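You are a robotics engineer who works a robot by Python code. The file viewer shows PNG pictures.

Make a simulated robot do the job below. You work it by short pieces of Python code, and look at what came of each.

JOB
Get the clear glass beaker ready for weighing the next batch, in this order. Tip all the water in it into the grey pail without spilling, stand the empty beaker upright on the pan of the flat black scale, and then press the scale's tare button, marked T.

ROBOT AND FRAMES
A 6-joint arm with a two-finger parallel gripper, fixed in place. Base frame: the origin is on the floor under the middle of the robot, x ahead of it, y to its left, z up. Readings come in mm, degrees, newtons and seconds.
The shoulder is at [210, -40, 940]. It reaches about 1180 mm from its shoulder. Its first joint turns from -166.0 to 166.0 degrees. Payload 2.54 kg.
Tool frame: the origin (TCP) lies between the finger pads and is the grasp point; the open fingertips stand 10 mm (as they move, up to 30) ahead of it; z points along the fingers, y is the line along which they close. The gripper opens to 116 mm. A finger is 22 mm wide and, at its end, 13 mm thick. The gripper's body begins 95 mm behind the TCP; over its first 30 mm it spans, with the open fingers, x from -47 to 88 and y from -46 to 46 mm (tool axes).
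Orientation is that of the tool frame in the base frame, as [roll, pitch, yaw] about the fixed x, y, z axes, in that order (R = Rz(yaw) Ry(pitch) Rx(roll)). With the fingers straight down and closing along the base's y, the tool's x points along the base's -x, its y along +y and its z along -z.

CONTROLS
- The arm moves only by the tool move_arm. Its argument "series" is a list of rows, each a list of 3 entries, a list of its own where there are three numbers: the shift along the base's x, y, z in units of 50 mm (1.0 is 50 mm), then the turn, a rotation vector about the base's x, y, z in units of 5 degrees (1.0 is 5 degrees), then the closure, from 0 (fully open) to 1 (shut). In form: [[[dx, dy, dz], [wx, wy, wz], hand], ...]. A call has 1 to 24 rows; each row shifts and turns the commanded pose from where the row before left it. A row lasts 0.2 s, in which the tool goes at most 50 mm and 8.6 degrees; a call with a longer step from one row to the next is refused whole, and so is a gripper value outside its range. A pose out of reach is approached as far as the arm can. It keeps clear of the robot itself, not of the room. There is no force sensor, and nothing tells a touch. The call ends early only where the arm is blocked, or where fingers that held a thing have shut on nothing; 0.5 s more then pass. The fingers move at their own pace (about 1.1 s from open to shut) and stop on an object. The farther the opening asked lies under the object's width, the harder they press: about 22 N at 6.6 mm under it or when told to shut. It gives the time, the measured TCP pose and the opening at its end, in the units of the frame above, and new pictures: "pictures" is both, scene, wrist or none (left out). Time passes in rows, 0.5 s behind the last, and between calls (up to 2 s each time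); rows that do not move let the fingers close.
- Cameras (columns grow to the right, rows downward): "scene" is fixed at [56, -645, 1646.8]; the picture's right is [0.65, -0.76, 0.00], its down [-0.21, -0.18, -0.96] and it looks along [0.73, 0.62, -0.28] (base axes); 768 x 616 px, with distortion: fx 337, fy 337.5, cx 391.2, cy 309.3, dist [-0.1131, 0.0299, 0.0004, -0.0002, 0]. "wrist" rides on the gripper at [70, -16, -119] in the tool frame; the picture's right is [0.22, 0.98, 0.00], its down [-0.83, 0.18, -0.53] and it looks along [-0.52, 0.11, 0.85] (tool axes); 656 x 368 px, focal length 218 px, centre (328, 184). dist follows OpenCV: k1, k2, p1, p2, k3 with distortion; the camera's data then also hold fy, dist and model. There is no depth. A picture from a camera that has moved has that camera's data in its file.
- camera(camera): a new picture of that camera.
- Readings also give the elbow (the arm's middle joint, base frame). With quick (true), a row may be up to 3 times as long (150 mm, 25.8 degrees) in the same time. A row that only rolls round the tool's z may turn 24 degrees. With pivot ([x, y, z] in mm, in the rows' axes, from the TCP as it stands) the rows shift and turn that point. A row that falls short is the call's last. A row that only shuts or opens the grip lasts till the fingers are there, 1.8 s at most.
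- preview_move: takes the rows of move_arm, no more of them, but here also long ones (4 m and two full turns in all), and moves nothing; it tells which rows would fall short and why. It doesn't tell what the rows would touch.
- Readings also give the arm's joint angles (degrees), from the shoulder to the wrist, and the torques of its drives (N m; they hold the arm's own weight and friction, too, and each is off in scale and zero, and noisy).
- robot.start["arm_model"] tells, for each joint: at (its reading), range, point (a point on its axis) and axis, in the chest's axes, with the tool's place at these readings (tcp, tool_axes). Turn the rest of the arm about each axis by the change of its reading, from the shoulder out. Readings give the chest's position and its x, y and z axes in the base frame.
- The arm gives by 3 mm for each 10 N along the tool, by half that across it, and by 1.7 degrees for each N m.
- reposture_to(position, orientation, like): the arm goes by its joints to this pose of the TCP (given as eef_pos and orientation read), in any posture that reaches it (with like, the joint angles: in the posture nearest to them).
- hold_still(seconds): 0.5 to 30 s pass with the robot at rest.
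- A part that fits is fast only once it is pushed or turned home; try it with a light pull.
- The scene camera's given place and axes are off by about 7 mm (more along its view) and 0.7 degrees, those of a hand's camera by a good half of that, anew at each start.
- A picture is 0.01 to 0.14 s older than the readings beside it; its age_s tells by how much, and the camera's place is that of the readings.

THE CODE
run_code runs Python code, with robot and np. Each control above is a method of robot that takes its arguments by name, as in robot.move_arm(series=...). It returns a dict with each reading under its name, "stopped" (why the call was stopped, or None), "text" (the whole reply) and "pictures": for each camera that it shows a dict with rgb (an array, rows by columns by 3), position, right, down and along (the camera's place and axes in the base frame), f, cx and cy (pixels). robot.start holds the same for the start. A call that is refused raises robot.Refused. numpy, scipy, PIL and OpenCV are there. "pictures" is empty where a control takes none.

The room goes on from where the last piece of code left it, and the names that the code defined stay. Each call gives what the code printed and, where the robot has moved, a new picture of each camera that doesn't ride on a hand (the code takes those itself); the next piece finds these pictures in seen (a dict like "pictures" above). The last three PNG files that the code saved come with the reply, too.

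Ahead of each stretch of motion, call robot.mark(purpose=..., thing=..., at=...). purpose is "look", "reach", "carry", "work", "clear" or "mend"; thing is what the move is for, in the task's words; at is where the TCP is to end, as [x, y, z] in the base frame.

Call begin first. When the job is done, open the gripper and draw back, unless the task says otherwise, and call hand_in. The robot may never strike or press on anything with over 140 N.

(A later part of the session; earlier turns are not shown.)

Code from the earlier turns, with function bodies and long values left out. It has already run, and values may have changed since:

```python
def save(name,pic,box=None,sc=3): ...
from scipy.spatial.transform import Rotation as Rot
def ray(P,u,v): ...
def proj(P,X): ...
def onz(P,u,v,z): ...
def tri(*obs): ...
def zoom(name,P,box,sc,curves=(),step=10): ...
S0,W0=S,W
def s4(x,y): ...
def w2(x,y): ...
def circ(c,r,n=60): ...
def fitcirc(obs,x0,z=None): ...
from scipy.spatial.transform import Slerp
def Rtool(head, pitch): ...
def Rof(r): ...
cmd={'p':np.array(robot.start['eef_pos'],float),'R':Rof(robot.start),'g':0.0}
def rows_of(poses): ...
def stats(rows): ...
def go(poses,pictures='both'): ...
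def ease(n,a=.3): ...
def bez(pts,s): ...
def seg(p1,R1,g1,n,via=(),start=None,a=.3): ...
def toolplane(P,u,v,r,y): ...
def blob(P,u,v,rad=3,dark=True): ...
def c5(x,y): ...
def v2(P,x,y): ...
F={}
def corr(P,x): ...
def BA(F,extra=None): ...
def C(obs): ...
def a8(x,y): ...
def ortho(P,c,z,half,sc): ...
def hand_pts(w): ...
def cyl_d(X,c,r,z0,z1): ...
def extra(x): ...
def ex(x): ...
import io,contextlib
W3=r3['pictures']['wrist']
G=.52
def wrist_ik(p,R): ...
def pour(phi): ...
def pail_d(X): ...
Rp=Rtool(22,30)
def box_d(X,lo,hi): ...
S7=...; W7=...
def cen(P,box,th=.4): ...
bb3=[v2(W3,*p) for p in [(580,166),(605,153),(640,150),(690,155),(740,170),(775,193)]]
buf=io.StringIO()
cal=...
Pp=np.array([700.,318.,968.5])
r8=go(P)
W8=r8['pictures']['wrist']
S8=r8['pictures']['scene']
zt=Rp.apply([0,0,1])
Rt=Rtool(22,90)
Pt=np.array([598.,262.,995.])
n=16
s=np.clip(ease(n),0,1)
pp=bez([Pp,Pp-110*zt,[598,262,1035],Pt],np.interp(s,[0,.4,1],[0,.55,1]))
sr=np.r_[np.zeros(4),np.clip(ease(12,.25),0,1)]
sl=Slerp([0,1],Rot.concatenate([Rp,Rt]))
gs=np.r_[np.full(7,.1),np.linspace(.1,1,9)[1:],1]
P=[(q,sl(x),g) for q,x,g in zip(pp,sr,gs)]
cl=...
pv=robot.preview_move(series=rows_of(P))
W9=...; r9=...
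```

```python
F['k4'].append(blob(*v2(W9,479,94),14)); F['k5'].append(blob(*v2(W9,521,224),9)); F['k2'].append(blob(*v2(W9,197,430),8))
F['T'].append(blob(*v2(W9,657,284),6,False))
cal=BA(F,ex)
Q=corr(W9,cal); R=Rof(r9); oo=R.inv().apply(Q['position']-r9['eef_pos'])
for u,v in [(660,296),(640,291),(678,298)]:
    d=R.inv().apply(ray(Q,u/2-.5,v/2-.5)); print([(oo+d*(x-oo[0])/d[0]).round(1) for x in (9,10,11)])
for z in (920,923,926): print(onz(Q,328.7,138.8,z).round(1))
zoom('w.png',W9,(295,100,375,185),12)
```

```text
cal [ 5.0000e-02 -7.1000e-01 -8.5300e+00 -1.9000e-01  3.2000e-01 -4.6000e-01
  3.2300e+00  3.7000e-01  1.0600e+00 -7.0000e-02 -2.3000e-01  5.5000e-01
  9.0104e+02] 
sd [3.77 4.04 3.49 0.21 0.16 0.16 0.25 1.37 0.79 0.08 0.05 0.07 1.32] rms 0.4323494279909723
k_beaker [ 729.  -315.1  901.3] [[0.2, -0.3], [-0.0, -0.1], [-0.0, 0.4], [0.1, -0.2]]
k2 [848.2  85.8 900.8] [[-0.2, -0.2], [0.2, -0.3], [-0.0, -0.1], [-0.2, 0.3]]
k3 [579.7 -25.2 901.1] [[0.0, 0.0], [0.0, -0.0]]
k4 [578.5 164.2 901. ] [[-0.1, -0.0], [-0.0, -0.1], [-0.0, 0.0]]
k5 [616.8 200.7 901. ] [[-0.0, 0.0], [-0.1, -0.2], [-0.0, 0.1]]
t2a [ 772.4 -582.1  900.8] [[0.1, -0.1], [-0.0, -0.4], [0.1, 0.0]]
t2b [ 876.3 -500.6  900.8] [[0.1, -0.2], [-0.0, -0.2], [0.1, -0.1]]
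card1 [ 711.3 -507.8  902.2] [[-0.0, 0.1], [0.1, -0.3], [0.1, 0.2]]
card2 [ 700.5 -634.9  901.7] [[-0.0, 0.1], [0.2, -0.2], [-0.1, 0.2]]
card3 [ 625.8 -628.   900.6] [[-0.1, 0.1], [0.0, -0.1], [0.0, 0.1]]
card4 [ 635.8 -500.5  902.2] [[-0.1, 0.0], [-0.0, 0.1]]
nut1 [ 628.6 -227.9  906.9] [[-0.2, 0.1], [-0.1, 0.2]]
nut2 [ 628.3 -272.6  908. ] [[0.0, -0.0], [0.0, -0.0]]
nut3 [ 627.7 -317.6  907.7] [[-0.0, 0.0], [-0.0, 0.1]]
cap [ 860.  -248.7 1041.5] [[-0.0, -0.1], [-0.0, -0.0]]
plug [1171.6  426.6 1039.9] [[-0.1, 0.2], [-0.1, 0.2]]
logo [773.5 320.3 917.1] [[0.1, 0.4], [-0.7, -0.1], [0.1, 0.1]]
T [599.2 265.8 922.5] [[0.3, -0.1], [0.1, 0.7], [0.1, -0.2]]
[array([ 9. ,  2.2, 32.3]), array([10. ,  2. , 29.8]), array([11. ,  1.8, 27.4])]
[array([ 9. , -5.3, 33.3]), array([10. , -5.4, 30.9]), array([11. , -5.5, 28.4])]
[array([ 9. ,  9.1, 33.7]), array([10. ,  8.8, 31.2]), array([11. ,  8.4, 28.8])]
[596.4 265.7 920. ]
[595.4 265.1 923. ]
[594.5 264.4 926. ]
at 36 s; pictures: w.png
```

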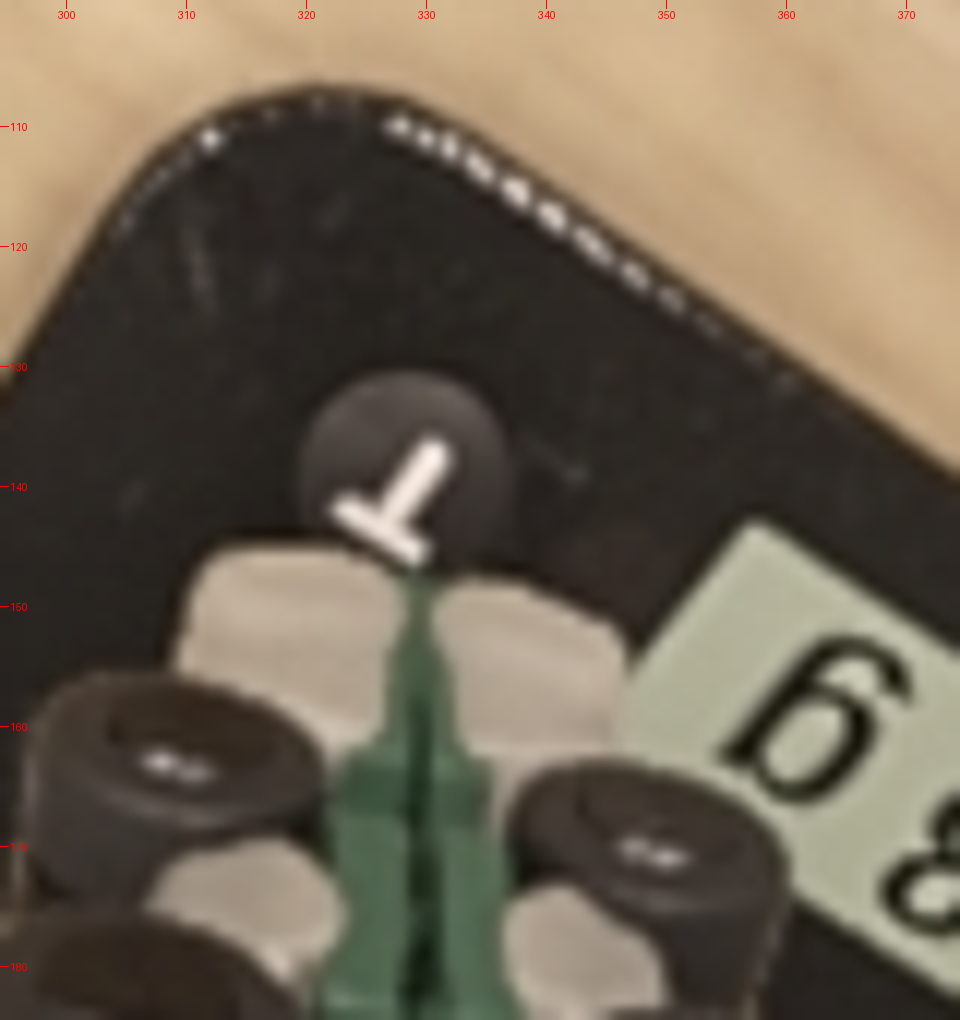

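```python
Pd=np.array([597.5,264.3,948.5])
s=np.cumsum([5,11,12,8,4.5,3,2,1]); s=s/s[-1]
P=[(cmd['p']+(Pd-cmd['p'])*x,Rt,1) for x in s]
robot.mark(purpose='work',thing="scale's tare button, marked T",at=Pd.tolist())
r10=go(P); W10=r10['pictures']['wrist']; S10=r10['pictures']['scene']
zoom('w.png',W10,(230,80,460,260),5,step=20); zoom('s.png',S10,(250,360,350,445),11)
```

```text
rows (8, np.float64(12.0), np.float64(0.0))
clock: 37.7
eef_pos: [595.9, 264.9, 949.4]
orientation: [179.7, 0.1, -157.6]
grip_width: 0.2
joint angles: [-38.2, 5.4, 0.0, 118.3, 0.1, 89.7, 15.9]
joint torques: [0.79, -16.2, -0.32, -13.07, 0.17, 0.06, 0.09]
elbow: [246.0, -10.4, 1383.3]
joints allow a turn about the tool's z of: [150.0, -180.0]
chest position: [210.3, 1.1, 938.8]
chest axes: [[1.0, 0.0, -0.0007], [0.0, 1.0, -0.0004], [0.0007, 0.0004, 1.0]]
stopped None err [-1.6  0.6  0.9] [0.32 0.02 0.4 ]
at 38 s; pictures: scene, w.png, s.png
```

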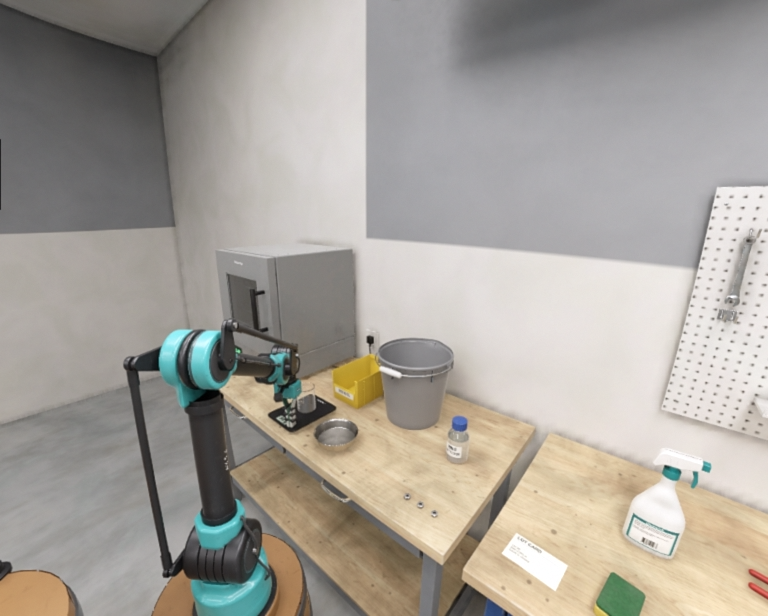

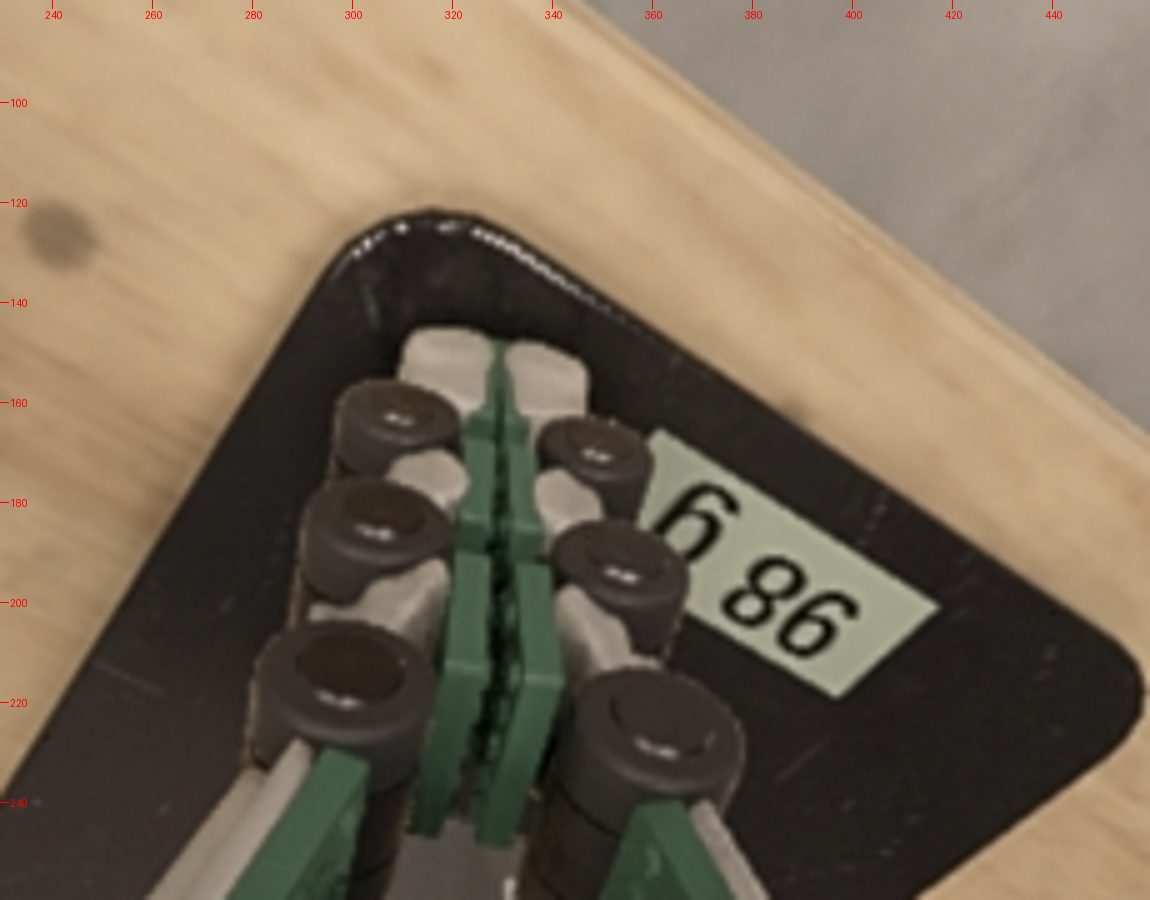

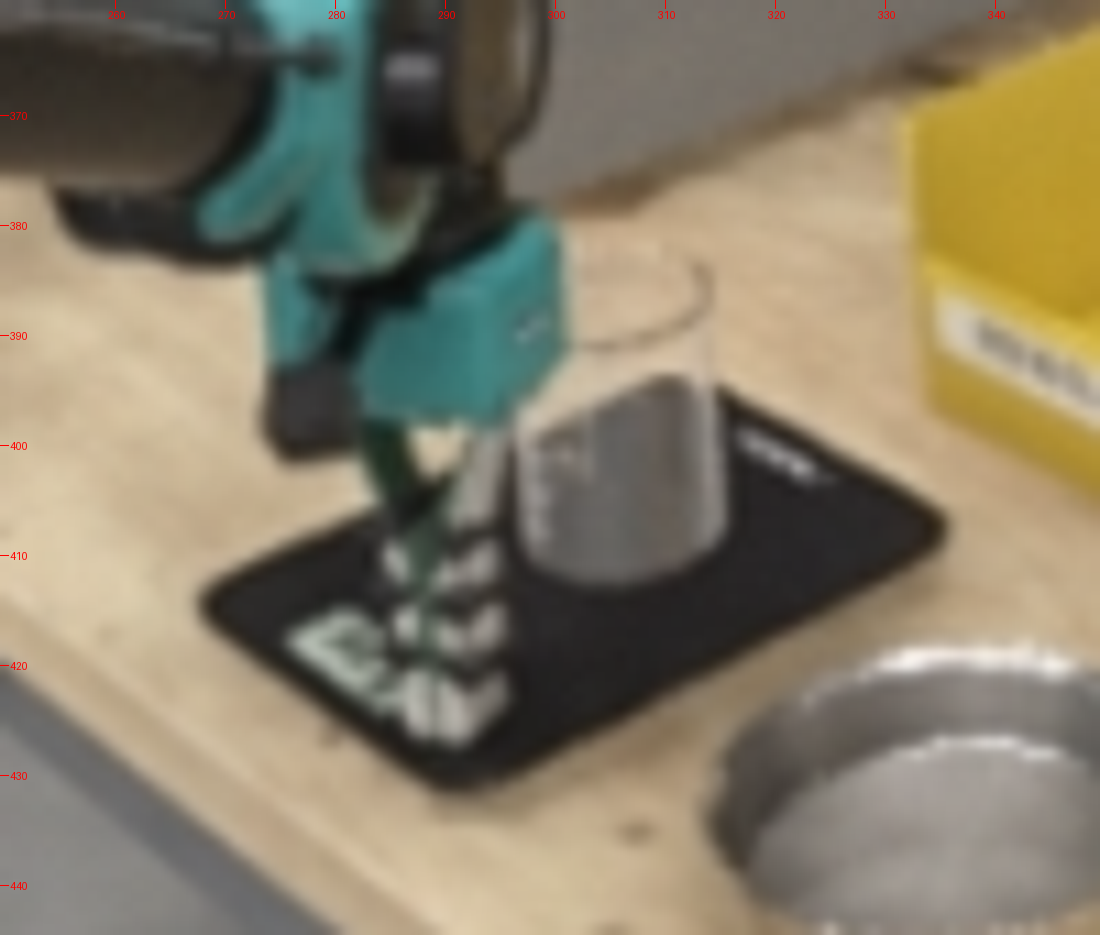

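```python
Wc=robot.camera(camera='wrist')['pictures']['wrist']
dif=np.abs(Wc['rgb'][185:212,372:402].astype(float)-W10['rgb'][185:212,372:402]).mean(); print('display change',dif)
if dif<12:
    Pd=np.array([597.5,264.3,946.])
    robot.mark(purpose='work',thing="scale's tare button, marked T",at=Pd.tolist())
    r11=go([(cmd['p']+(Pd-cmd['p'])*x,Rt,1) for x in (.55,1)]); Wc=r11['pictures']['wrist']
zoom('w.png',Wc,(230,80,460,260),5,step=20)
```

```text
display change 3.05761316872428
rows (2, np.float64(1.4), np.float64(0.0))
clock: 38.3
eef_pos: [596.6, 264.0, 947.7]
orientation: [179.7, 0.1, -157.6]
grip_width: 0.2
joint angles: [-38.2, 5.5, 0.0, 118.6, 0.1, 89.7, 15.9]
joint torques: [0.45, -16.4, -0.28, -13.35, 0.08, 0.07, 0.14]
elbow: [244.3, -13.4, 1382.2]
joints allow a turn about the tool's z of: [150.0, -180.0]
chest position: [210.3, 1.1, 938.8]
chest axes: [[1.0, 0.0, -0.0007], [0.0, 1.0, -0.0004], [0.0007, 0.0004, 1.0]]
stopped None err [-0.9 -0.3  1.7] [0.32 0.02 0.4 ]
at 38 s; pictures: scene, w.png
```

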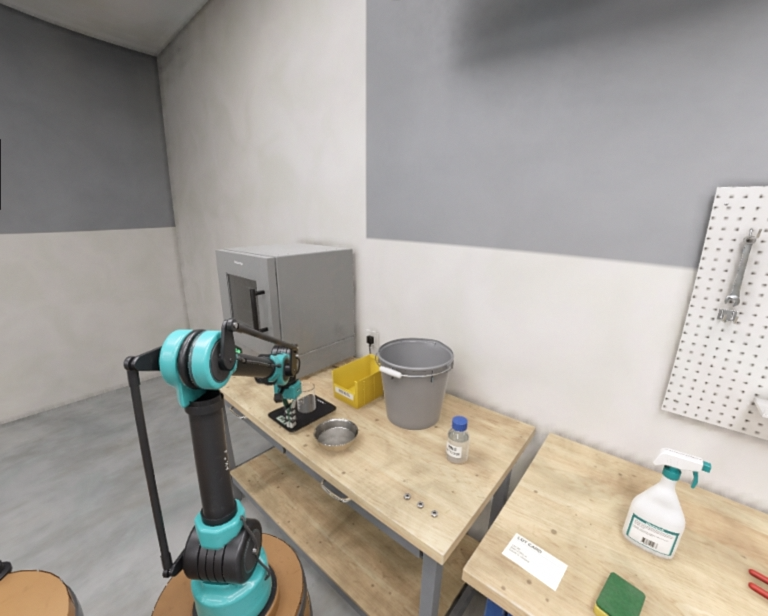

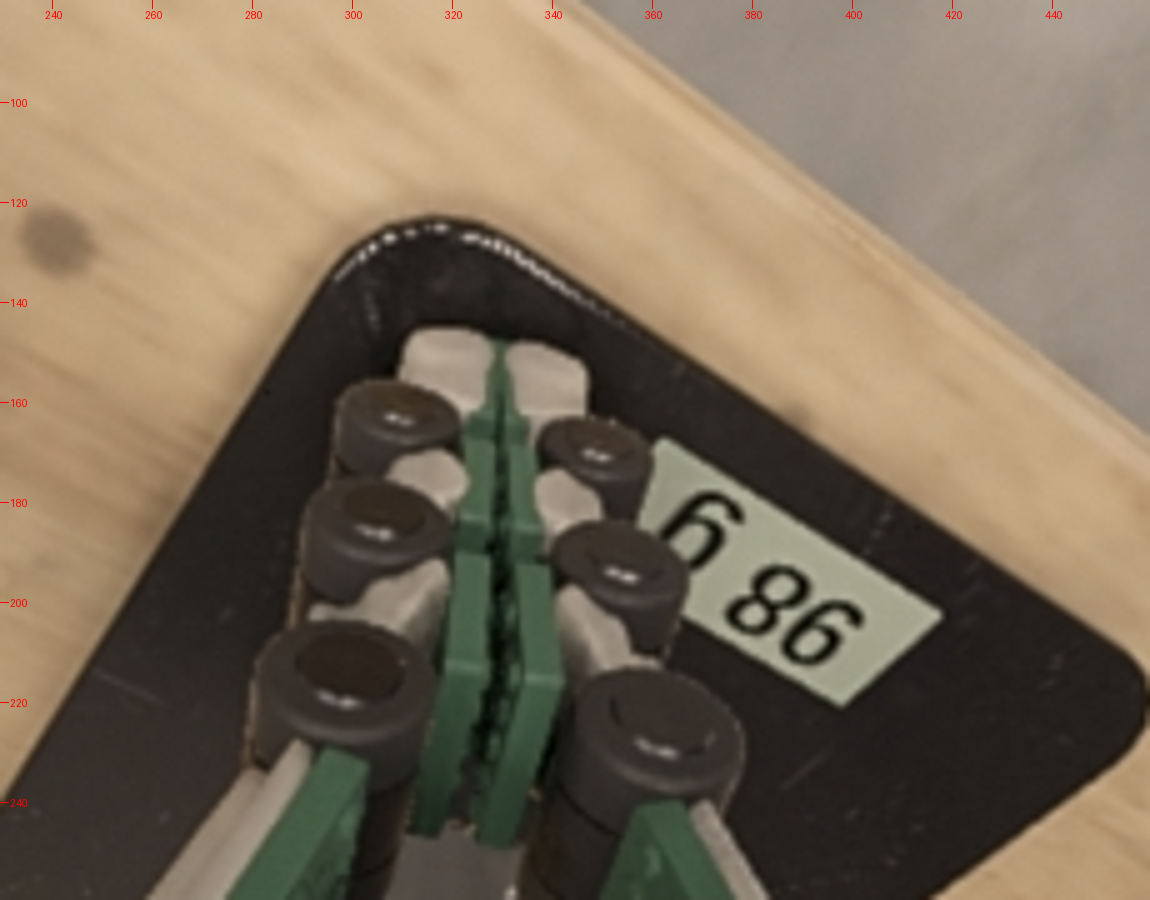

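```python
W11=Wc
def z5(P,x,y): return (P,230+x/5-.5,80+y/5-.5)
for a,b,c in [((808,349),(943,615),None),((776,382),(845,708),(1117,130)),((714,287),(662,436),None)]:
    o=[v2(W9,*a),z5(W11,*b)]+([v2(W8,*c)] if c else []); print(tri(*C(o)))
Pd=np.array([597.5,264.3,943.])
robot.mark(purpose='work',thing="scale's tare button, marked T",at=Pd.tolist())
r12=go([(cmd['p']+(Pd-cmd['p'])*x,Rt,1) for x in (.55,1)]); W12=r12['pictures']['wrist']
zoom('w.png',W12,(230,80,460,260),5,step=20)
```

```text
(array([586.3, 353.6, 914.8]), [array([-0.2,  0.1]), array([ 0.3, -0.1])])
(array([609.1, 351.4, 918.5]), [array([ 0.2, -0.4]), array([ 0.7, -0.3]), array([-4.6,  1.7])])
(array([587.4, 292.6, 911.3]), [array([-0.,  0.]), array([ 0.1, -0. ])])
rows (2, np.float64(1.6), np.float64(0.0))
clock: 38.9
eef_pos: [596.6, 265.0, 944.2]
orientation: [179.8, 0.0, -157.6]
grip_width: 0.2
joint angles: [-38.3, 5.8, 0.0, 119.0, 0.1, 89.8, 16.0]
joint torques: [-0.26, -17.03, -0.49, -12.16, 0.2, -0.12, 0.16]
elbow: [243.4, -13.5, 1383.1]
joints allow a turn about the tool's z of: [150.0, -180.0]
chest position: [210.3, 1.0, 938.8]
chest axes: [[1.0, 0.0, -0.0006], [0.0, 1.0, -0.0004], [0.0006, 0.0004, 1.0]]
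stopped None err [-0.9  0.7  1.2] [0.19 0.08 0.4 ]
at 39 s; pictures: scene, w.png
```

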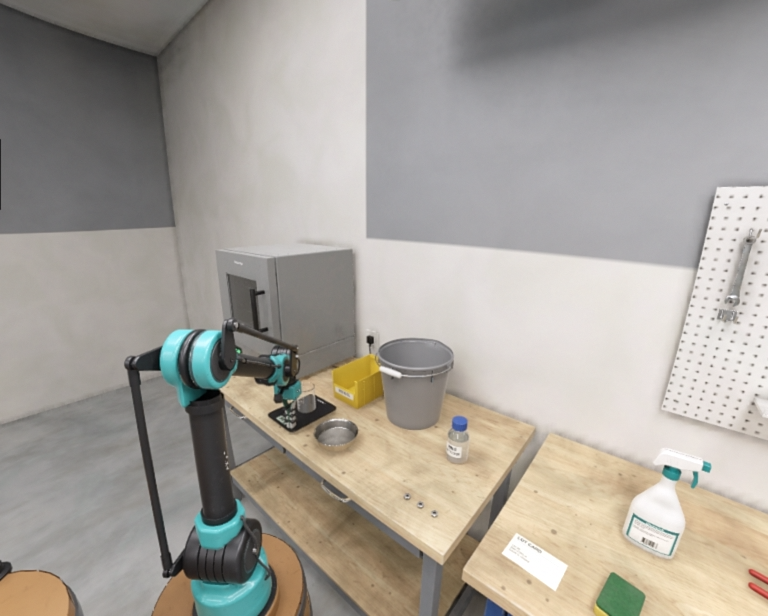

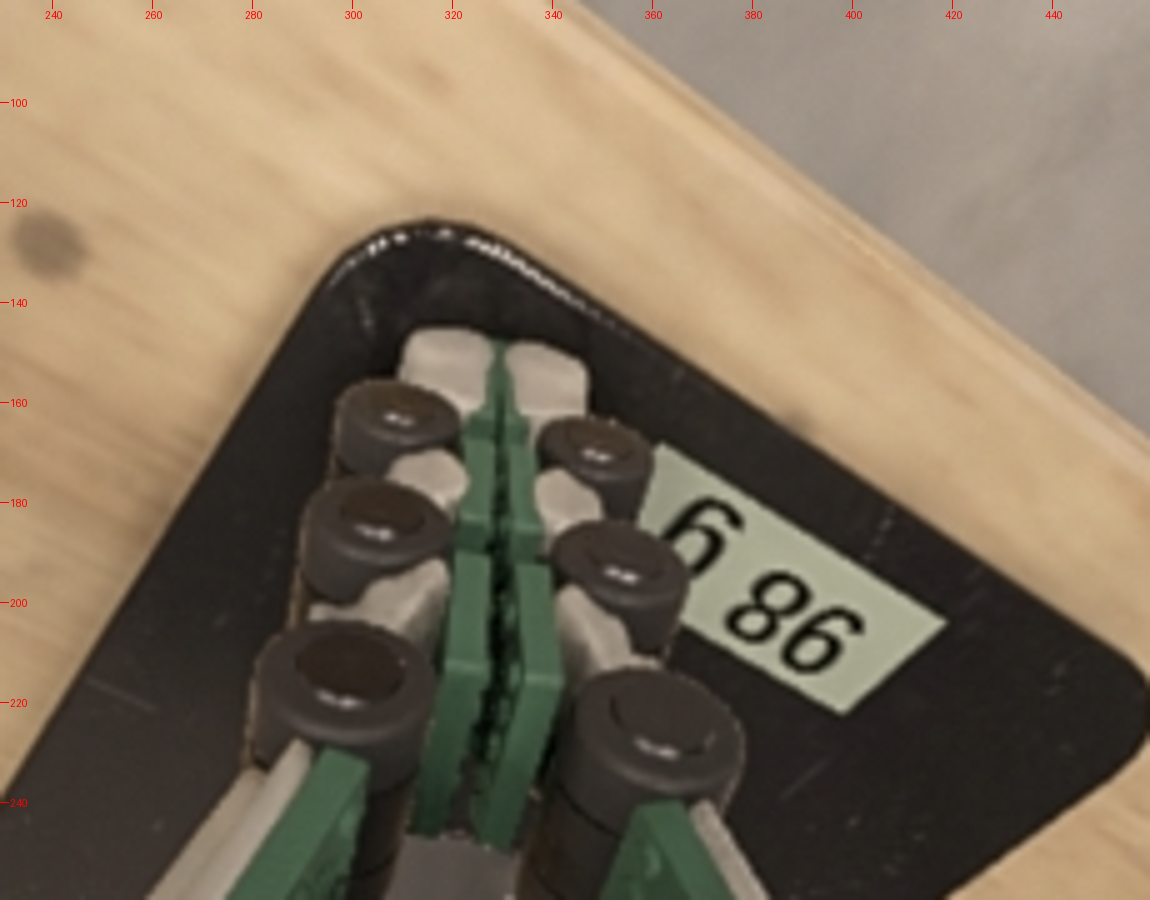

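```python
Pd=np.array([597.5,264.3,940.])
robot.mark(purpose='work',thing="scale's tare button, marked T",at=Pd.tolist())
r13=go([(cmd['p']+(Pd-cmd['p'])*x,Rt,1) for x in (.55,1)]); W13=r13['pictures']['wrist']
zoom('w.png',W13,(230,80,460,260),5,step=20); zoom('s.png',r13['pictures']['scene'],(250,360,350,445),11)
```

```text
rows (2, np.float64(1.6), np.float64(0.0))
clock: 39.5
eef_pos: [596.5, 264.9, 944.2]
orientation: [179.9, 0.3, -157.8]
grip_width: 0.2
joint angles: [-38.3, 5.7, 0.0, 119.1, 0.1, 89.7, 16.0]
joint torques: [0.6, -16.23, -0.13, -8.5, 0.01, 0.26, 0.14]
elbow: [243.4, -13.5, 1383.1]
joints allow a turn about the tool's z of: [150.0, -180.0]
chest position: [210.1, 1.0, 938.8]
chest axes: [[1.0, 0.0, -0.0004], [0.0, 1.0, -0.0003], [0.0004, 0.0003, 1.0]]
stopped None err [-1.   0.6  4.2] [ 0.21 -0.24  0.2 ]
at 40 s; pictures: scene, w.png, s.png
```

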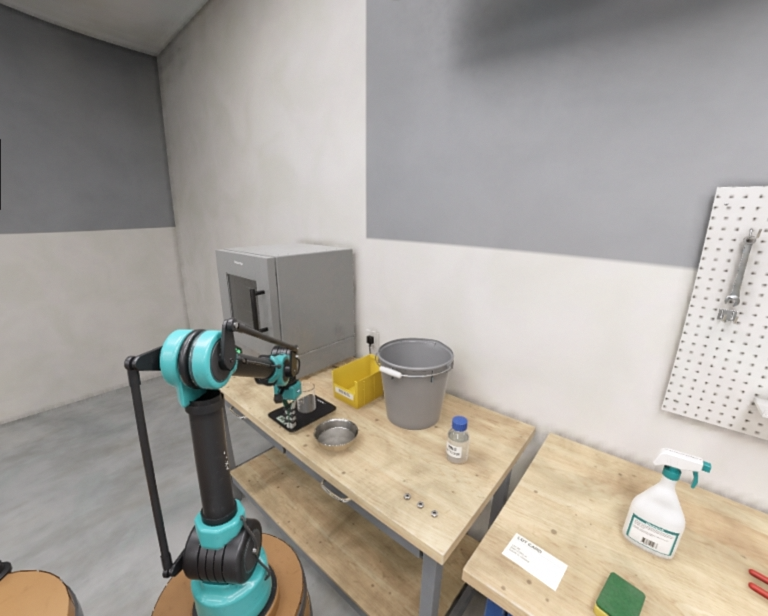

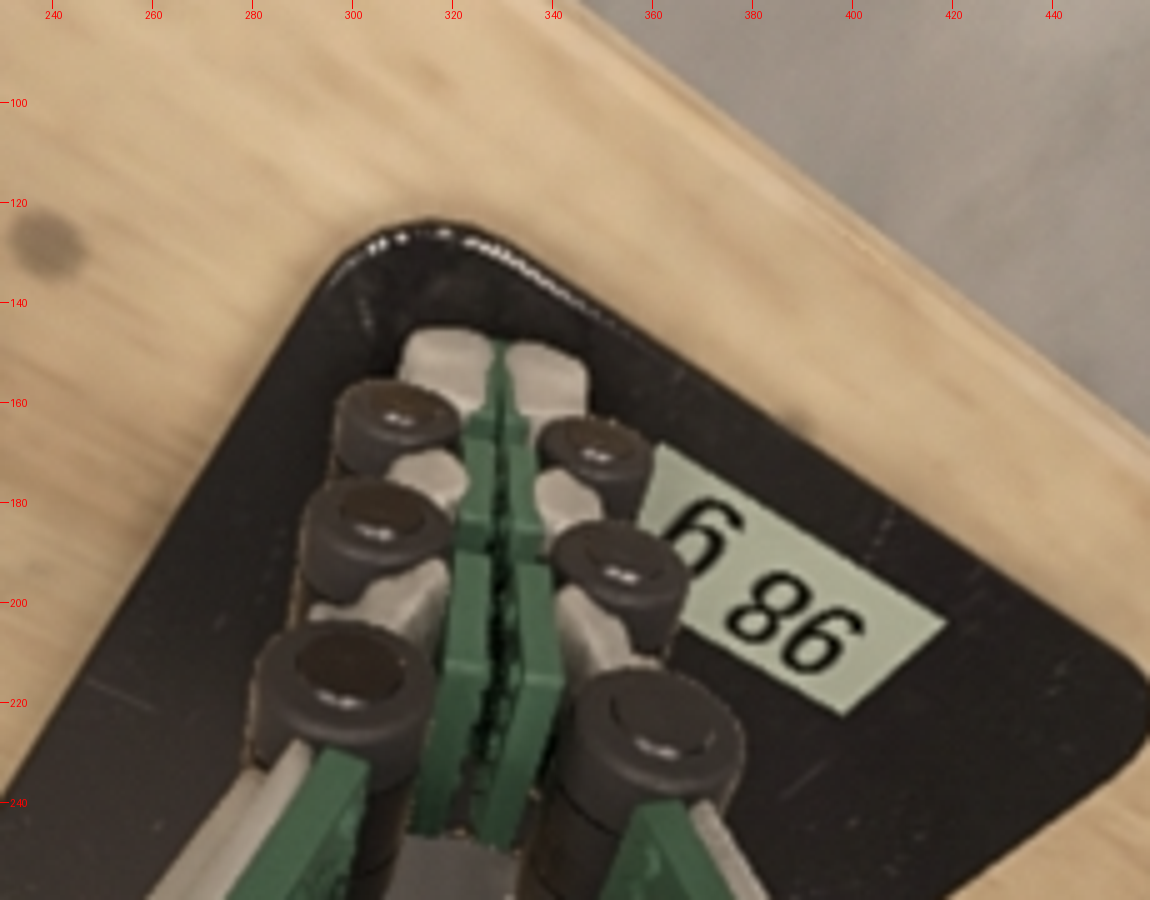

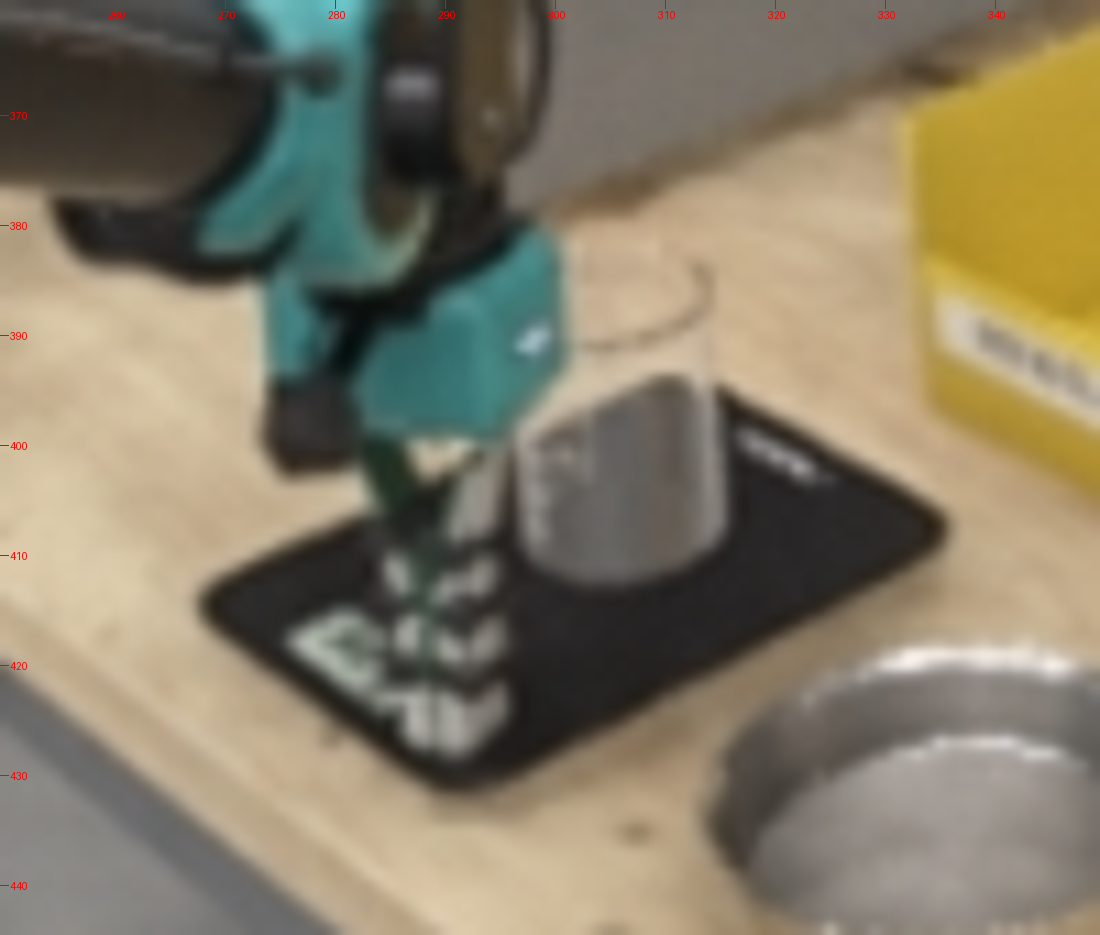

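```python
Pu=np.array([594.,262.,1015.])
robot.mark(purpose='clear',thing="scale's tare button, marked T",at=Pu.tolist())
r14=go(seg(Pu,Rt,1,6,via=[[597.5,264.3,990]])); W14=r14['pictures']['wrist']
save('w.png',W14,None,2)
```

```text
rows (6, np.float64(16.9), np.float64(0.0))
clock: 41.3
eef_pos: [592.5, 262.8, 1016.4]
orientation: [179.9, 0.2, -157.8]
grip_width: 0.2
joint angles: [-38.3, 1.3, 0.0, 108.1, 0.1, 89.7, 16.0]
joint torques: [0.44, -15.09, -0.23, -13.71, 0.14, 0.06, 0.12]
elbow: [219.1, -31.7, 1387.2]
joints allow a turn about the tool's z of: [150.0, -180.0]
chest position: [210.3, 1.1, 938.8]
chest axes: [[1.0, 0.0, -0.0007], [0.0, 1.0, -0.0004], [0.0007, 0.0004, 1.0]]
stopped None err [-1.5  0.8  1.4] [ 0.17 -0.15  0.2 ]
at 41 s; pictures: scene, w.png
```

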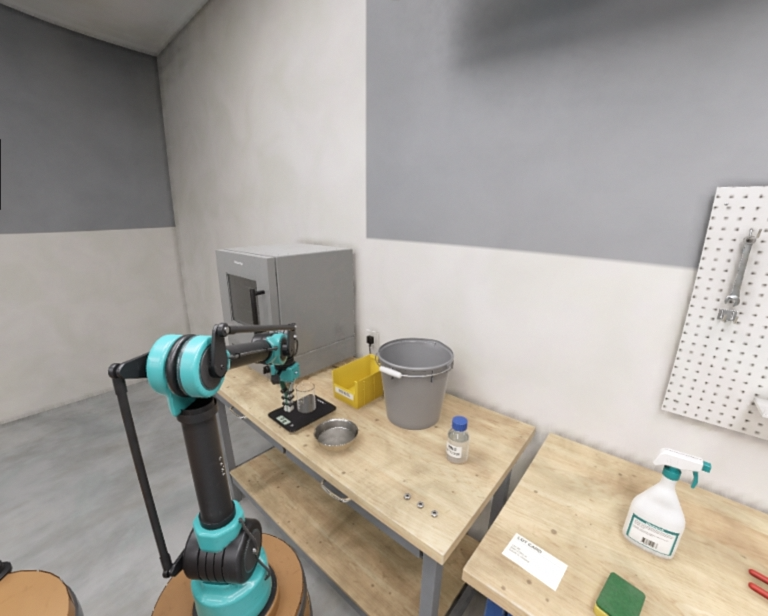

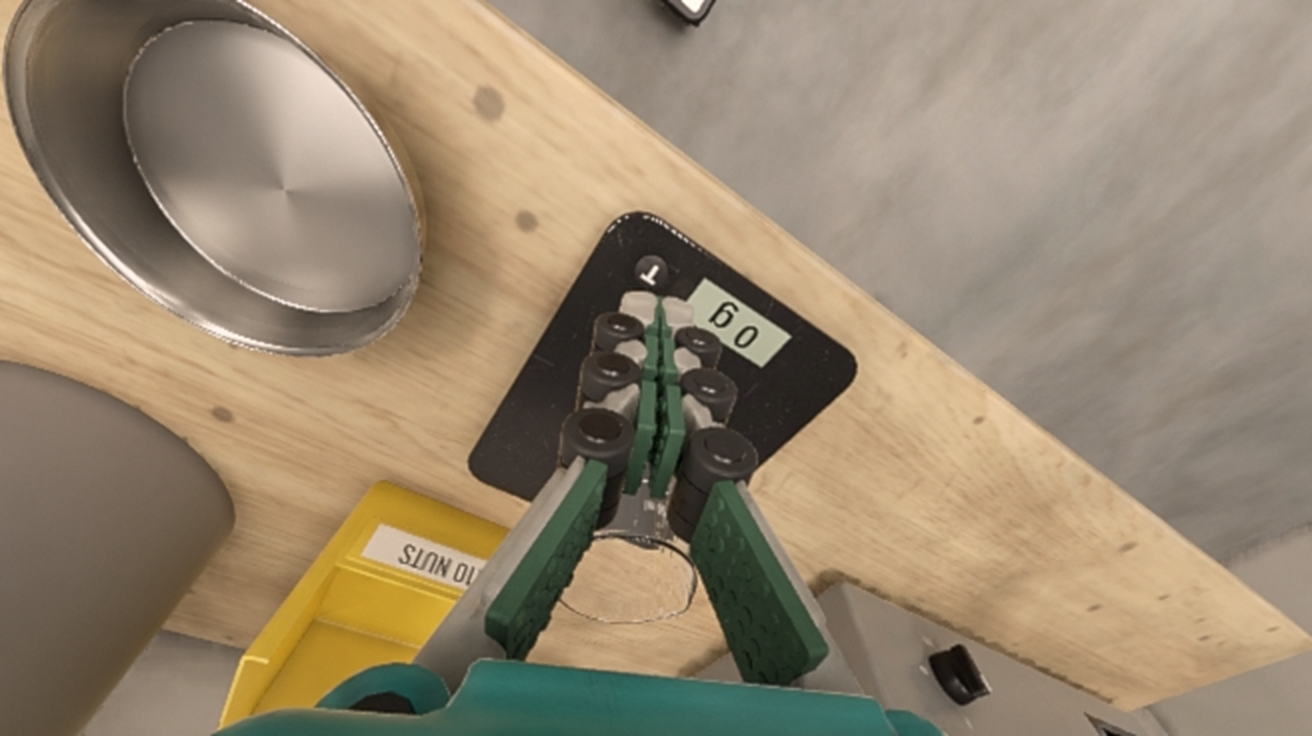

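```python
Pe=np.array([555.,232.,1160.])
robot.mark(purpose='clear',thing='scale and beaker',at=Pe.tolist())
r15=go(seg(Pe,Rt,0,8)); W15=r15['pictures']['wrist']; S15=r15['pictures']['scene']
save('w.png',W15,None,2); save('s.png',S15,(250,310,560,560),4); save('z.png',W15,(270,100,390,230),7)
```

```text
rows (8, np.float64(26.0), np.float64(0.0))
clock: 43.4
eef_pos: [553.2, 231.9, 1160.6]
orientation: [179.9, 0.1, -157.7]
grip_width: 115.5
joint angles: [-38.3, -7.4, 0.0, 86.2, 0.1, 89.9, 16.0]
joint torques: [0.58, -11.3, -0.33, -14.56, 0.09, 0.11, 0.08]
elbow: [165.1, -74.0, 1382.1]
joints allow a turn about the tool's z of: [150.0, -180.0]
chest position: [210.3, 0.9, 938.8]
chest axes: [[1.0, 0.0, -0.0006], [0.0, 1.0, -0.0002], [0.0006, 0.0002, 1.0]]
stopped None err [-1.8 -0.1  0.6] [ 0.13 -0.05  0.3 ]
at 43 s; pictures: scene, w.png, s.png, z.png
```

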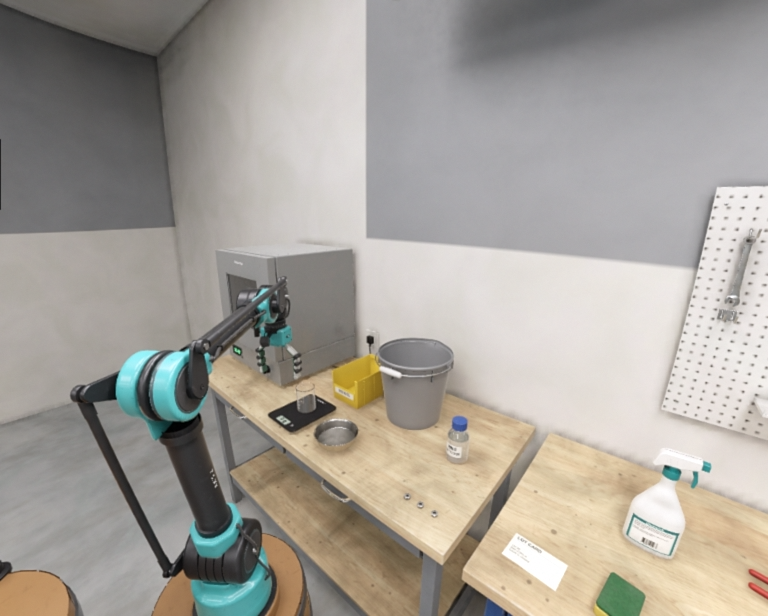

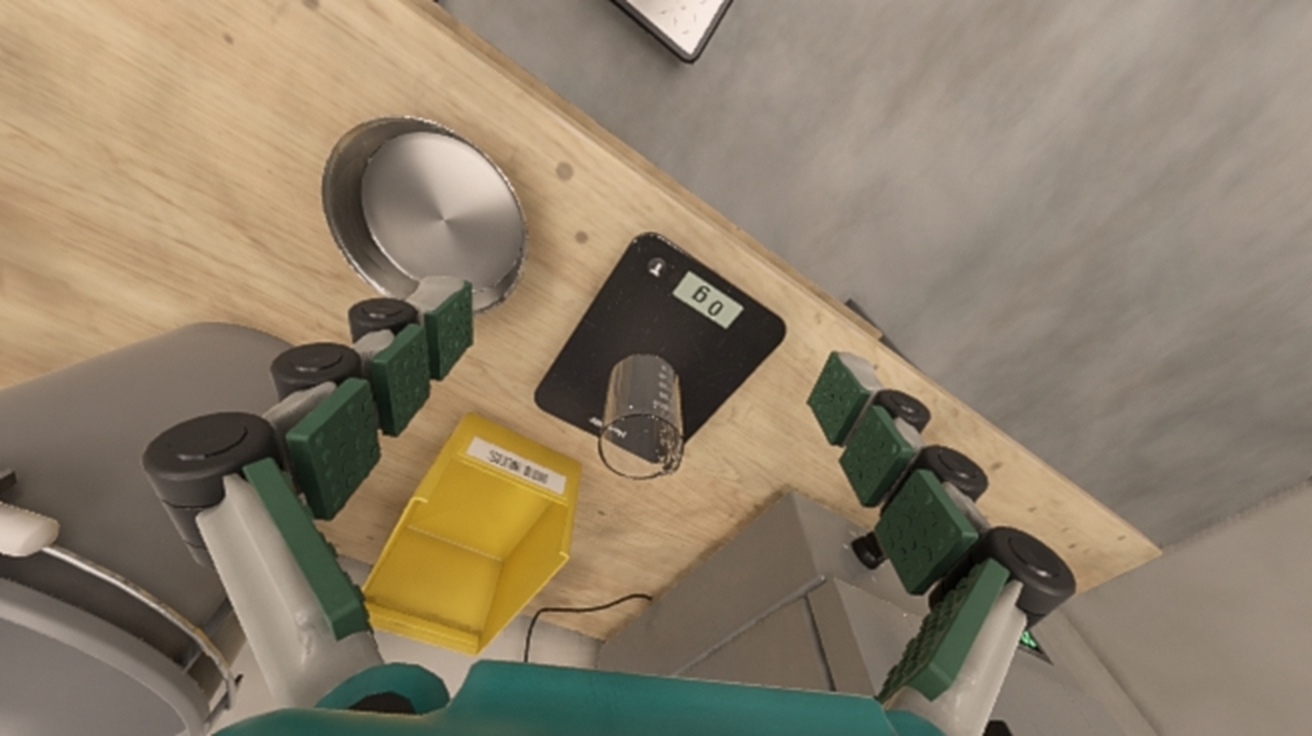

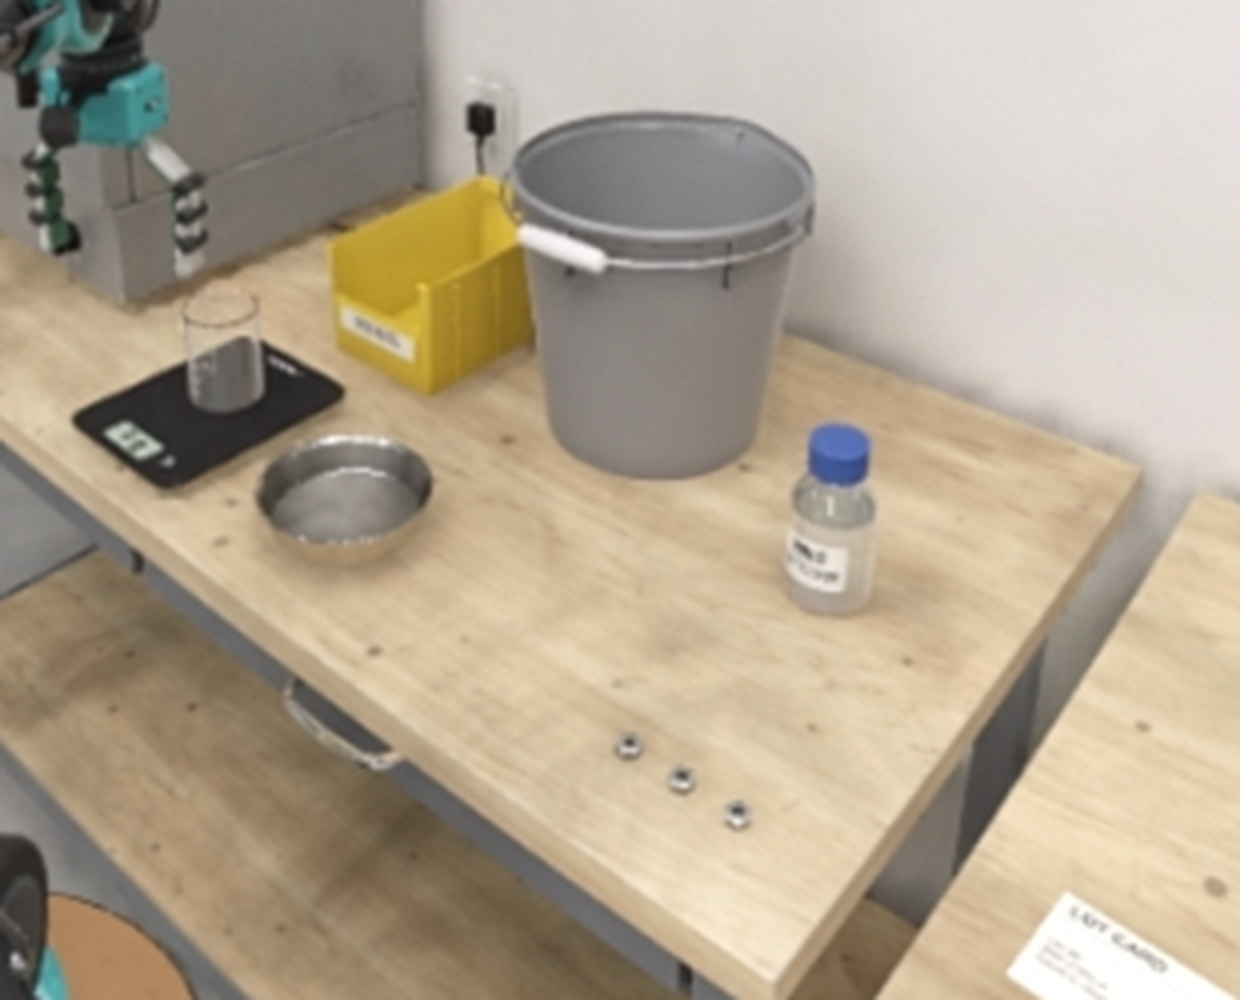

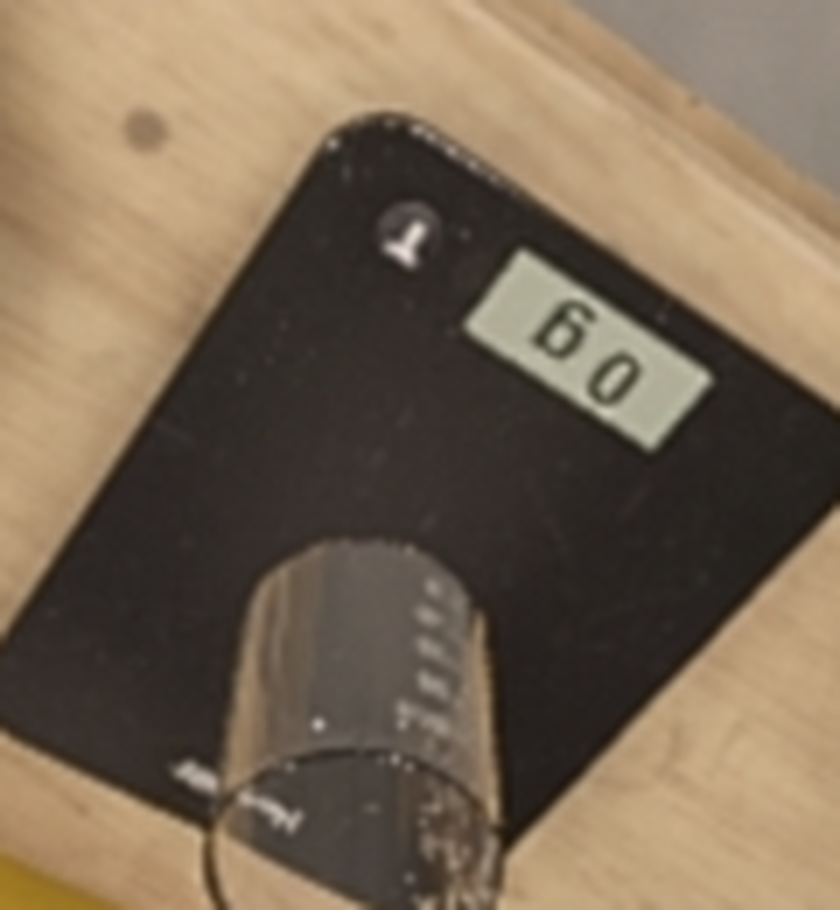

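Request:
hand_in()

```text
Handed in.
```

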